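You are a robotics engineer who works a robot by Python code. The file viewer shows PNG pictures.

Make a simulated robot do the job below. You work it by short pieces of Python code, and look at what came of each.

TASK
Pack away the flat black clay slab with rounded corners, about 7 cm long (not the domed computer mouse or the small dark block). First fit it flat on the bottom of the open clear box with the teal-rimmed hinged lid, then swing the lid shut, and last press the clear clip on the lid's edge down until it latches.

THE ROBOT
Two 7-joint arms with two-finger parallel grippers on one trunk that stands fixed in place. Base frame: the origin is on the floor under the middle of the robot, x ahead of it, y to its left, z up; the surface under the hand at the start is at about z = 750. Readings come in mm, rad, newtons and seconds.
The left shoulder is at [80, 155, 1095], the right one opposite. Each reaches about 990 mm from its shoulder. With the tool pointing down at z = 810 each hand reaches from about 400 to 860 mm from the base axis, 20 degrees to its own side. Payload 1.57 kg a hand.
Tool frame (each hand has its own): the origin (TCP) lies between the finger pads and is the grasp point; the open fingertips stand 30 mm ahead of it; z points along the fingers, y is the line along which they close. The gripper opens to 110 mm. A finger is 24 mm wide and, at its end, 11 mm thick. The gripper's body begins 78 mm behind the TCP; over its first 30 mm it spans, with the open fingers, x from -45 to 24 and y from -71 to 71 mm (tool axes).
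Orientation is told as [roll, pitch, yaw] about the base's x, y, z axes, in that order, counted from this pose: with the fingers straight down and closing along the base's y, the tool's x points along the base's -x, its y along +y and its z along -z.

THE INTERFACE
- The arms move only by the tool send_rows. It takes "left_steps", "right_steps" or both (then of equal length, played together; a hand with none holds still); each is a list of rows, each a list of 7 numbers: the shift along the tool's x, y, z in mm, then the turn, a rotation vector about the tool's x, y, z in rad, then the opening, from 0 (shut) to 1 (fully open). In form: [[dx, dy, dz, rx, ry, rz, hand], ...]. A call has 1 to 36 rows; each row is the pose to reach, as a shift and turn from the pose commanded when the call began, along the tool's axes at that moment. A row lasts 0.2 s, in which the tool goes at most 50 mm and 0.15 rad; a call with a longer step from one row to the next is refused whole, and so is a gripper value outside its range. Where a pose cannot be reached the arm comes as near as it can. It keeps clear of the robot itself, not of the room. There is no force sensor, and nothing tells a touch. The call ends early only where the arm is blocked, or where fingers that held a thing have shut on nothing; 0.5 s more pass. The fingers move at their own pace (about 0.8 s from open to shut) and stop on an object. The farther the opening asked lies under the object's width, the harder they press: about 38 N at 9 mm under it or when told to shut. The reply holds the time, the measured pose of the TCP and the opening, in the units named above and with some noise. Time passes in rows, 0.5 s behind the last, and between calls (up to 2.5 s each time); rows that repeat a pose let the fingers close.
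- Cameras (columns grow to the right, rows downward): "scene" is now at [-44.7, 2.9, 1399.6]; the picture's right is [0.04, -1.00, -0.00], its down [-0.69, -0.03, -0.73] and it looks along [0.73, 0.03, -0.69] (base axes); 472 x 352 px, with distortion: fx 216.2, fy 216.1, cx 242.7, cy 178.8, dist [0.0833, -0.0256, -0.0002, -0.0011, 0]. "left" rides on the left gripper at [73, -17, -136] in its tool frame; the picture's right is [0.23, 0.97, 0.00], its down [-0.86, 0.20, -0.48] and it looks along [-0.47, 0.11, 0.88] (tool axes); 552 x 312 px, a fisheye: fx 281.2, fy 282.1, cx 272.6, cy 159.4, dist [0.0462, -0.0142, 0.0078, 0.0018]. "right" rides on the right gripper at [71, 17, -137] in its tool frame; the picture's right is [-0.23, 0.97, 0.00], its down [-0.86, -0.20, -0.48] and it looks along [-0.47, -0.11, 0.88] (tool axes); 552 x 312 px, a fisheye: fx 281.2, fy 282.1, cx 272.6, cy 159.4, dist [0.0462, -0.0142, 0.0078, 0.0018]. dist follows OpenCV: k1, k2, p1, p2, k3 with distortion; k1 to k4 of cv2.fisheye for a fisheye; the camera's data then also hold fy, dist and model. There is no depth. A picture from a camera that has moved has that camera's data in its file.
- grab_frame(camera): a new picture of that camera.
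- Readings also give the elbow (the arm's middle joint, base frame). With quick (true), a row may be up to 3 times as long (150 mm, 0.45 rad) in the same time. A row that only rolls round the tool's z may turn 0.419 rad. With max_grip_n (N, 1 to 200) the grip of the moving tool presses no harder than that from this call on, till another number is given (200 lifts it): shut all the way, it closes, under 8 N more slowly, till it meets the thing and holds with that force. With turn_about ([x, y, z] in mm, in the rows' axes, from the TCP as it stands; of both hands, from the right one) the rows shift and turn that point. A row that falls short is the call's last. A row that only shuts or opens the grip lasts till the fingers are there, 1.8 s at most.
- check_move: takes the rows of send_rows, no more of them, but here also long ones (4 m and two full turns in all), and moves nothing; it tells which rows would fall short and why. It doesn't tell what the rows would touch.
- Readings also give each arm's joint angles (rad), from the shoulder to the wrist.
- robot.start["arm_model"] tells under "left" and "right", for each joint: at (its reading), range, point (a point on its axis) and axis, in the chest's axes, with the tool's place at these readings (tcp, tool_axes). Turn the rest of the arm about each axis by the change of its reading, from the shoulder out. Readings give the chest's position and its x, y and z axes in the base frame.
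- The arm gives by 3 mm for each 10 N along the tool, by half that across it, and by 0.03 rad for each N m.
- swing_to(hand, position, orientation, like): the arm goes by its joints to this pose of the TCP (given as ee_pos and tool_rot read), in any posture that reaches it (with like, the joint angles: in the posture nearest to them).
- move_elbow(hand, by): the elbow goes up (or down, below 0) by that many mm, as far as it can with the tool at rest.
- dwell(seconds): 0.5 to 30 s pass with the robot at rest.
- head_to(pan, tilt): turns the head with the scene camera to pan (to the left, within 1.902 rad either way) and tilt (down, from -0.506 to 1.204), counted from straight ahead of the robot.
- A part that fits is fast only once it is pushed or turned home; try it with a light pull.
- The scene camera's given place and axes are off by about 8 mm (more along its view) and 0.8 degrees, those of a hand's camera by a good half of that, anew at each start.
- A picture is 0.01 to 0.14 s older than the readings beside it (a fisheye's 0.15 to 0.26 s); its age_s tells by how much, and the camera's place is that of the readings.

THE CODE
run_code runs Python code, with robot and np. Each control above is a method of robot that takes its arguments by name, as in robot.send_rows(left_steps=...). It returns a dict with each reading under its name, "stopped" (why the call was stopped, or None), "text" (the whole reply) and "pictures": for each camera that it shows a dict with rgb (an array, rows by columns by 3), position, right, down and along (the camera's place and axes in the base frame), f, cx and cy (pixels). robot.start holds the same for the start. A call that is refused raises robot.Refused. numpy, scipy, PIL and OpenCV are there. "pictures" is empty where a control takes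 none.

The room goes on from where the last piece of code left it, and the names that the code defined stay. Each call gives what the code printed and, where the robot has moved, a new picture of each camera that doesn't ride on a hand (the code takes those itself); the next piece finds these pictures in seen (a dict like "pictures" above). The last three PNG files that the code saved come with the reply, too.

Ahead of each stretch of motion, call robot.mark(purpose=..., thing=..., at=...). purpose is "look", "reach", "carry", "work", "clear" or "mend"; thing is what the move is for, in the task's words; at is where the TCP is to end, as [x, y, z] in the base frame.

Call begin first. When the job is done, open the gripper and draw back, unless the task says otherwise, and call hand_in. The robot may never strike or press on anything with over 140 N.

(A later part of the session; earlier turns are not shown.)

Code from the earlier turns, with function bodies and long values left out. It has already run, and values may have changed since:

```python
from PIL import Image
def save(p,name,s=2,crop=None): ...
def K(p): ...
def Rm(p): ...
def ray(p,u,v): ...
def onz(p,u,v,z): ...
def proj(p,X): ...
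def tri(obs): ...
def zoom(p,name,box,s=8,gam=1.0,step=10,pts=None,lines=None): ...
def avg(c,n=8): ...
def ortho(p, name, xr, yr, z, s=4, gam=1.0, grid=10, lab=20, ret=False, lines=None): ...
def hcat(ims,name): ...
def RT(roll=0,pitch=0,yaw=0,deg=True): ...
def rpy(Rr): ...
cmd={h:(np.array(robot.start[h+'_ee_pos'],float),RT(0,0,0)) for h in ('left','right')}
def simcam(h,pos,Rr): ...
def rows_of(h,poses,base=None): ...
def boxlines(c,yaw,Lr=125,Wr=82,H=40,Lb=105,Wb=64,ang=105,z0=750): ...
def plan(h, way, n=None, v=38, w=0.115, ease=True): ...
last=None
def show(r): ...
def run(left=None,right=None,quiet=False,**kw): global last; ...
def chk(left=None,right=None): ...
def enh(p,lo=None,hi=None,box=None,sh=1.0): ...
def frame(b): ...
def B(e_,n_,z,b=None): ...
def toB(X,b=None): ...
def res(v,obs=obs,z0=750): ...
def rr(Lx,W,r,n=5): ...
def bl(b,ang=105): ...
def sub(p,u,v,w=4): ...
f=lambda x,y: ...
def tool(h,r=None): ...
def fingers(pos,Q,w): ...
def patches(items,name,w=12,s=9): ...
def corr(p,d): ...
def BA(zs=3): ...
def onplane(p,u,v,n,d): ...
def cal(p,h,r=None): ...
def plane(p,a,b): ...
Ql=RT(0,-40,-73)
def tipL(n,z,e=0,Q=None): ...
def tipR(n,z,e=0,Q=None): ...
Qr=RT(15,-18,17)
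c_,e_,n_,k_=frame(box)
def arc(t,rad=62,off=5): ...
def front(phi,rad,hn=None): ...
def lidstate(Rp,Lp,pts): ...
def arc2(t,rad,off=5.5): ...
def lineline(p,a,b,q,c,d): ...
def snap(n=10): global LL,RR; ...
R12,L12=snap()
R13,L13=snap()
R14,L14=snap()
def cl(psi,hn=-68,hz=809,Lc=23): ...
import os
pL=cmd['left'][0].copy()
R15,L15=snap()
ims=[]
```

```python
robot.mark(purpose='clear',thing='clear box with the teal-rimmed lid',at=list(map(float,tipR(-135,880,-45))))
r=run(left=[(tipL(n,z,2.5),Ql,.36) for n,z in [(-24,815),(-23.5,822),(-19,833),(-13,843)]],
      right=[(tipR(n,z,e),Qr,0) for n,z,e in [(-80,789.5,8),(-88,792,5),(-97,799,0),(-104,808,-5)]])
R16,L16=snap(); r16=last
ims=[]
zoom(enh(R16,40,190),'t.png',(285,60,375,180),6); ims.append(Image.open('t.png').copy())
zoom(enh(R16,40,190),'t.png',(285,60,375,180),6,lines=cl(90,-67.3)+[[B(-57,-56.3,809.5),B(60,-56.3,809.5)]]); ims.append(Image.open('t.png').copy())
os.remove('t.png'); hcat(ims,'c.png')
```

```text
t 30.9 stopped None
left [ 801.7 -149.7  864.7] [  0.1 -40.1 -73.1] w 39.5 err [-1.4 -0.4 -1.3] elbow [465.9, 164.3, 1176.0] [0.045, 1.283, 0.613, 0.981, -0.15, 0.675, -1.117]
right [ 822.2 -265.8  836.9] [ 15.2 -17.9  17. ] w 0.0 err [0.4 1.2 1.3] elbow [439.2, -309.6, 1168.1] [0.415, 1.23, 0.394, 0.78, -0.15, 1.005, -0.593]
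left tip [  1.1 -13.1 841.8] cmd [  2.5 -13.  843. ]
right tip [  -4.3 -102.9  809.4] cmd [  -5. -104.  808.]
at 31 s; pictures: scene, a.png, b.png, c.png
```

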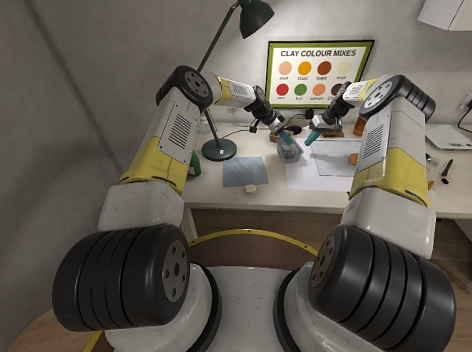

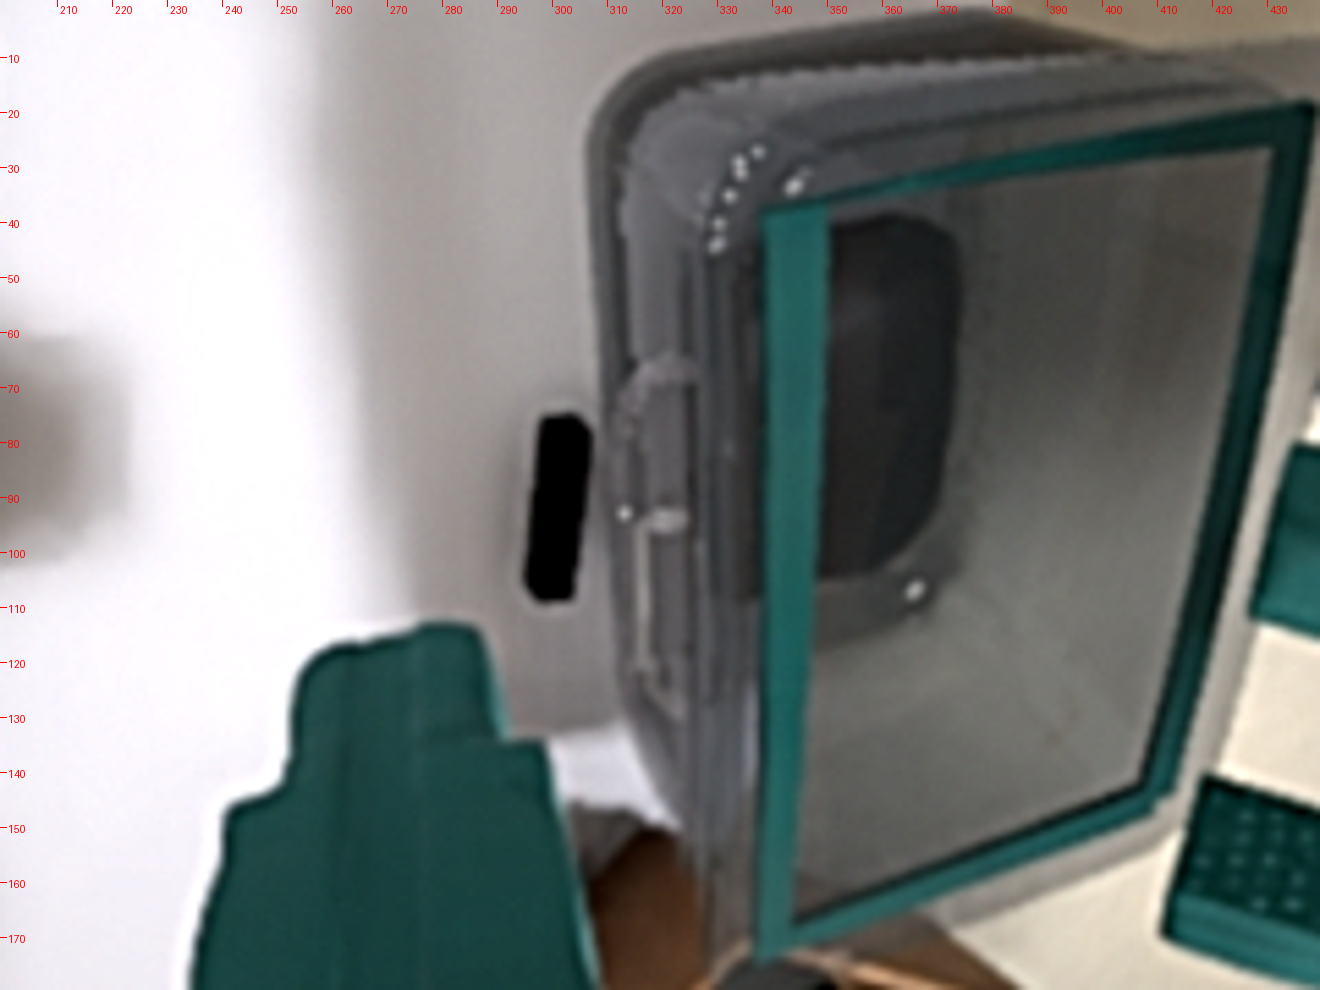

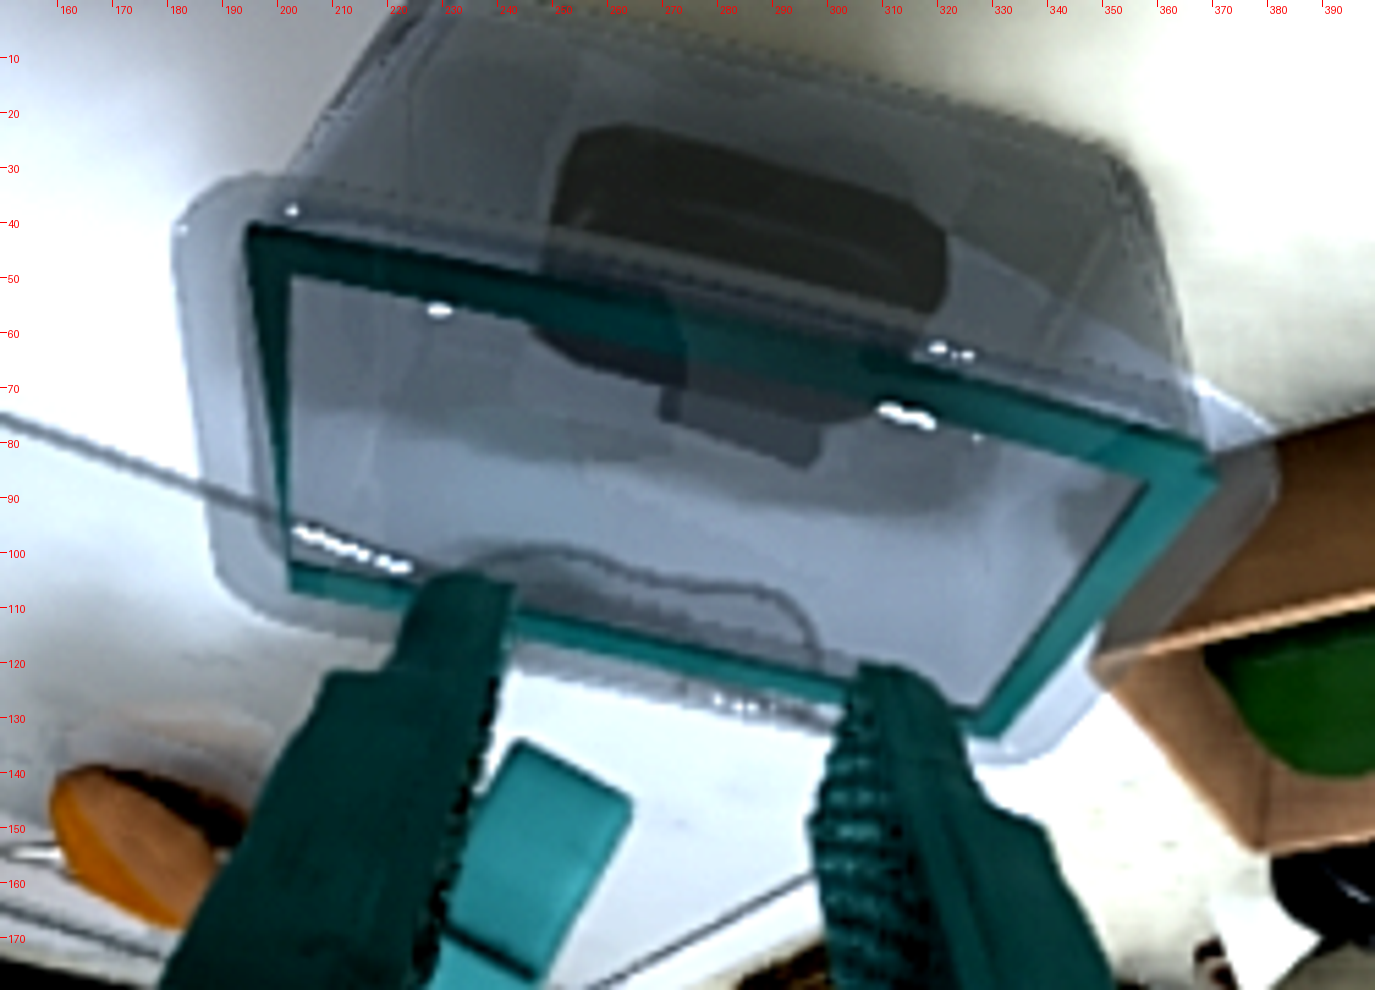

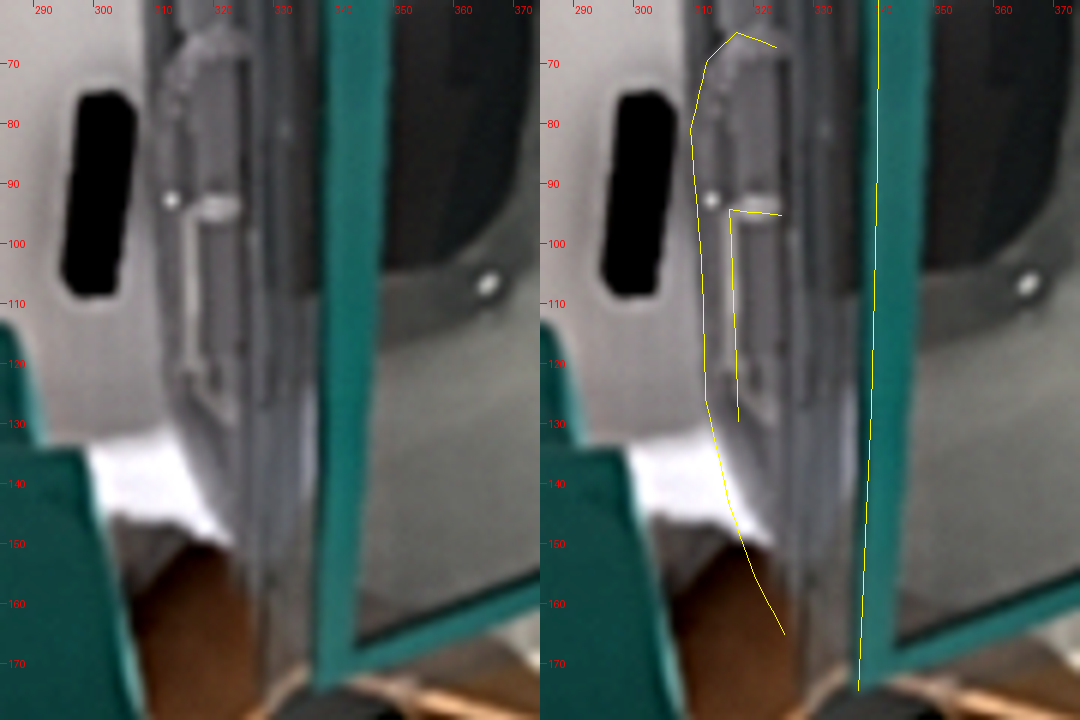

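```python
for nm,a,b in [('hinge near',(438.5,18),(194.3,40)),('latch near',(337.7,37),(202,107)),('latch far',(336.5,175),(329.5,134.5))]:
    x,e=tri([(R16,*a),(L16,*b)]); print(nm,toB(x),e)
print('clip edge',lineline(R16,(310.3,85),(312,120),L16,(250,98.5),(287,106.3)))
pll=plan('left',[(tipL(55,910,-45),Ql,1)],n=6); plr=plan('right',[(tipR(-150,890,-70),Qr,1)],n=6)
plr=[(p,Q,g) for (p,Q,_),g in zip(plr,[0,.1,.35,.65,1,1])]
c=chk(left=pll,right=plr); print(c)
if c.startswith('every'):
    robot.mark(purpose='clear',thing='clear box with the teal-rimmed lid',at=list(map(float,plr[-1][0])))
    r=run(left=pll,right=plr)
    R17=cal(avg('right',10),'right'); save(R17,'a.png',2.5)
    L17=cal(avg('left',10),'left'); save(L17,'b.png',2.5)
    S17=avg('scene',8); zoom(S17,'c.png',(170,90,400,220),6,step=20)
```

```text
hinge near [-58.4  20.5 809.6] [array([-0. ,  0.1]), array([-0.1, -0. ])]
latch near [-56.6 -58.8 810.1] [array([-0.1,  0.7]), array([-0.4, -0.3])]
latch far [ 57.4 -58.1 810.9] [array([-0.1, -0.6]), array([0.3, 0.5])]
clip edge [array([-15.3, -67.1, 786.5]), array([ 15.9, -67.2, 786.1])]
every row is in reach
t 32.5 stopped None
left [736.1 -98.9 931.8] [  0.  -39.9 -73.1] w 109.6 err [-1.6 -0.8 -1.2] elbow [427.9, 232.9, 1265.0] [0.209, 1.011, 0.66, 1.401, -0.12, 0.565, -1.098]
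right [ 774.6 -330.4  917.2] [ 15.2 -18.1  16.8] w 109.4 err [ 1.5 -0.4 -0.4] elbow [386.9, -356.8, 1238.9] [0.564, 1.019, 0.452, 0.983, -0.152, 1.045, -0.632]
at 32 s; pictures: scene, a.png, b.png, c.png
```

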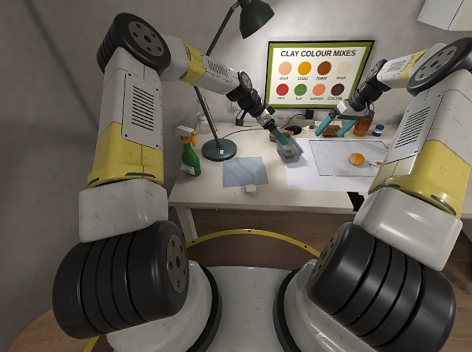

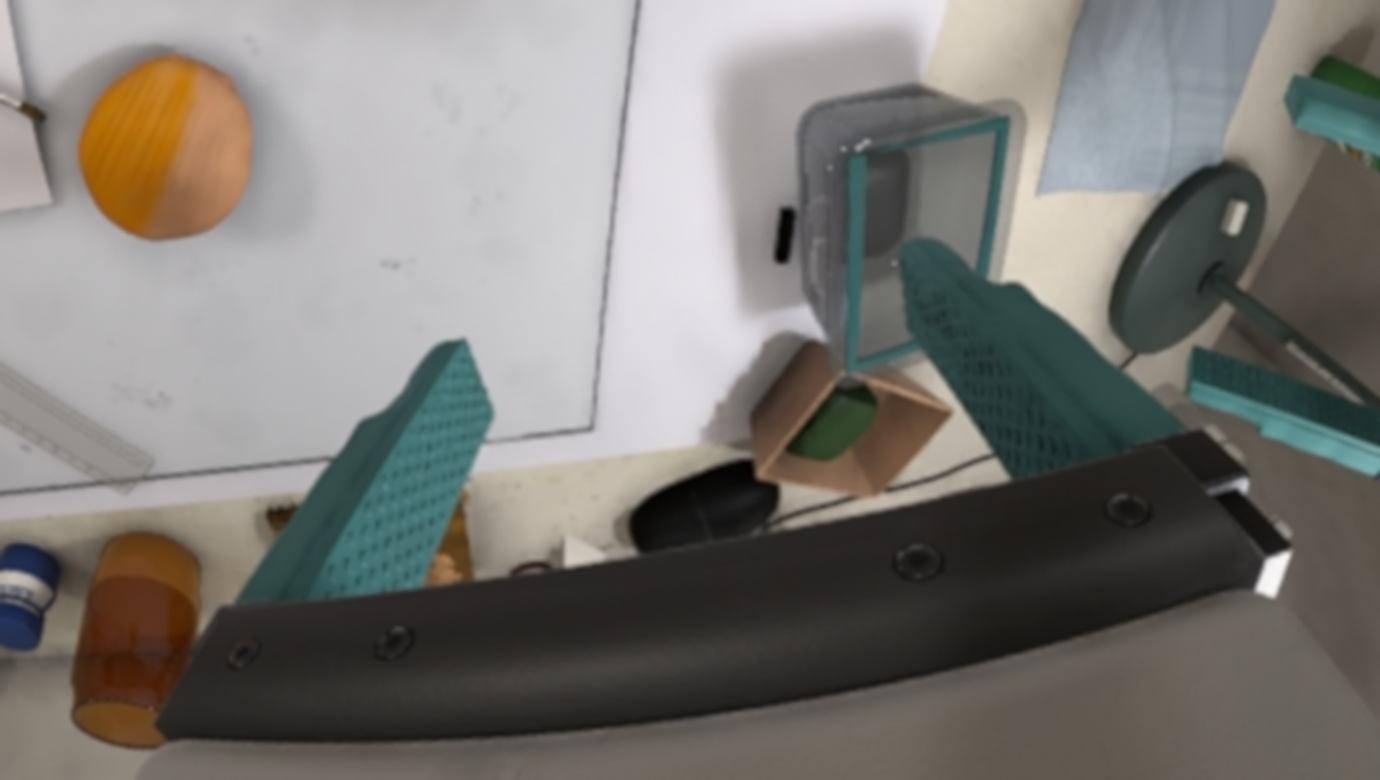

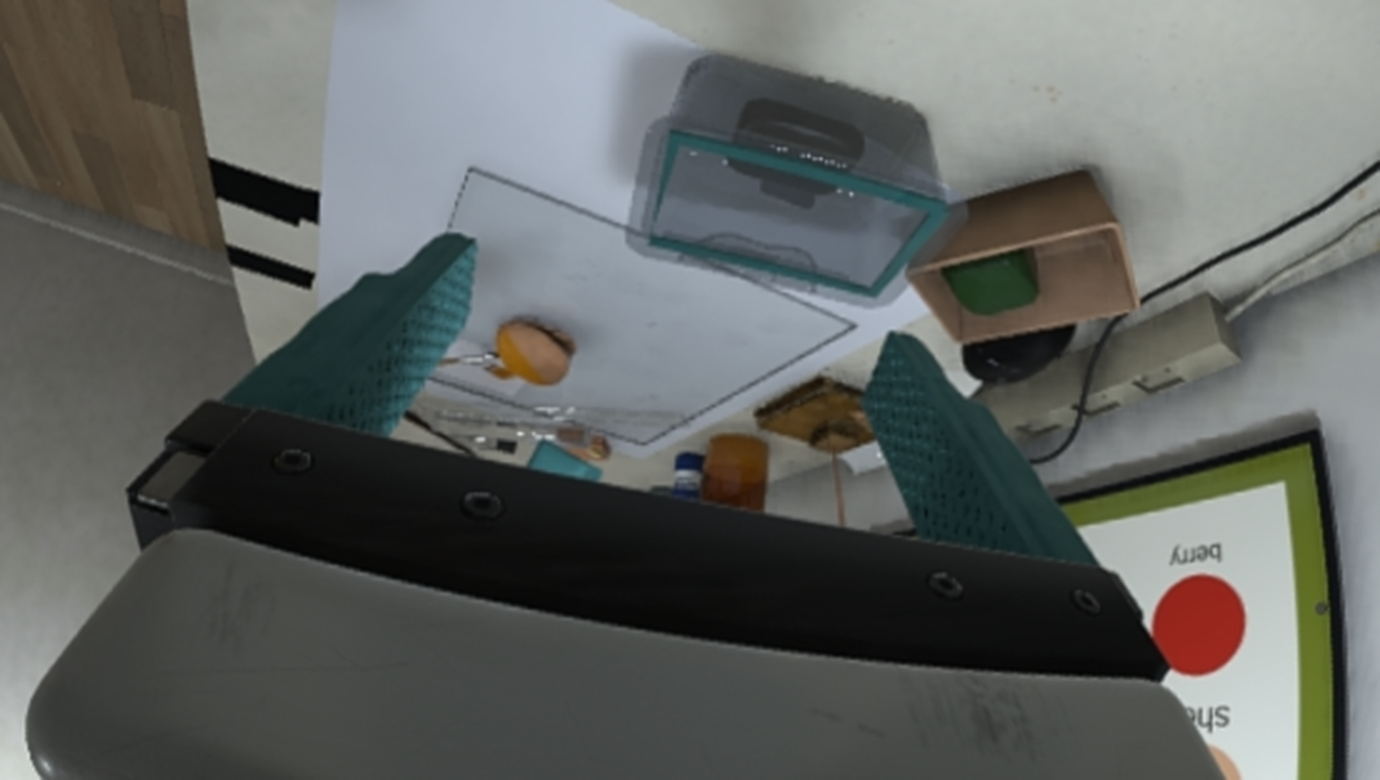

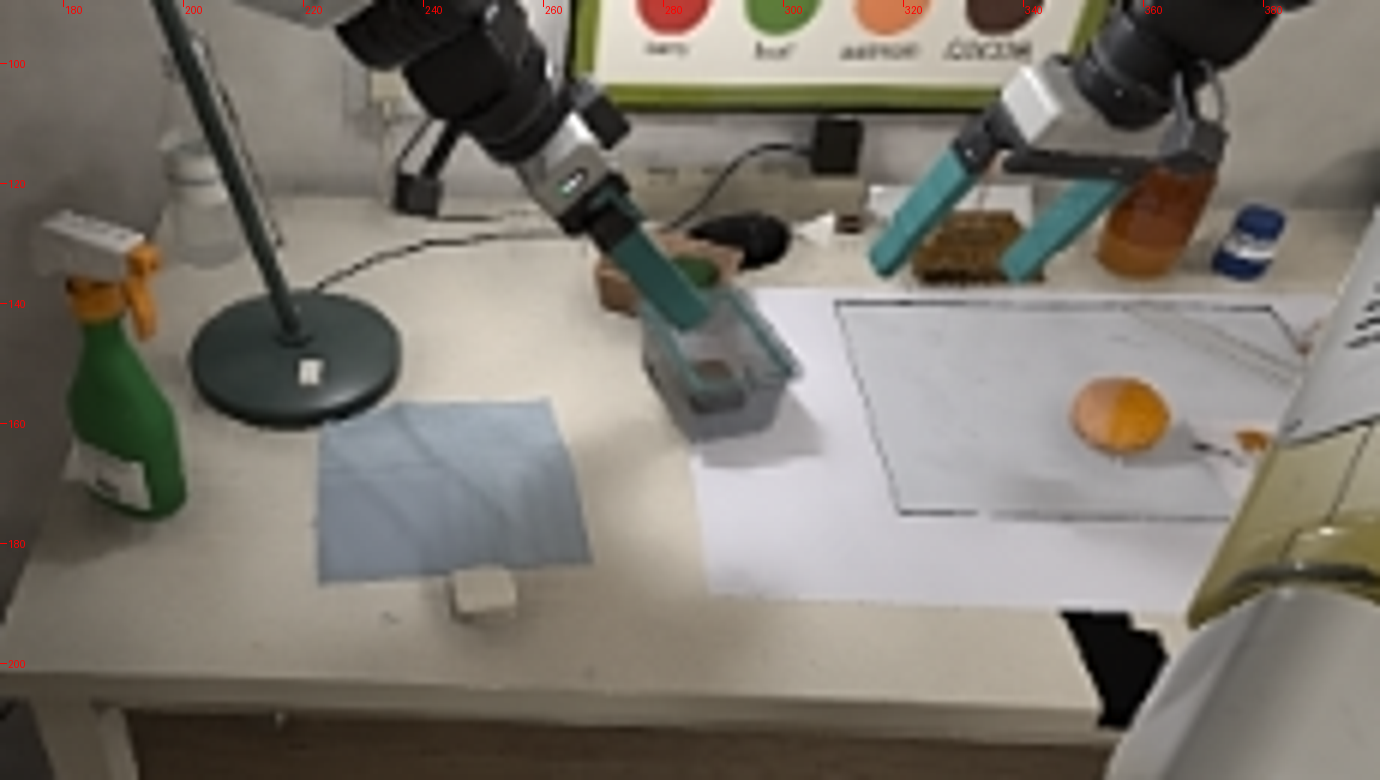

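Request:
hand_in()

```text
Handed in.
```

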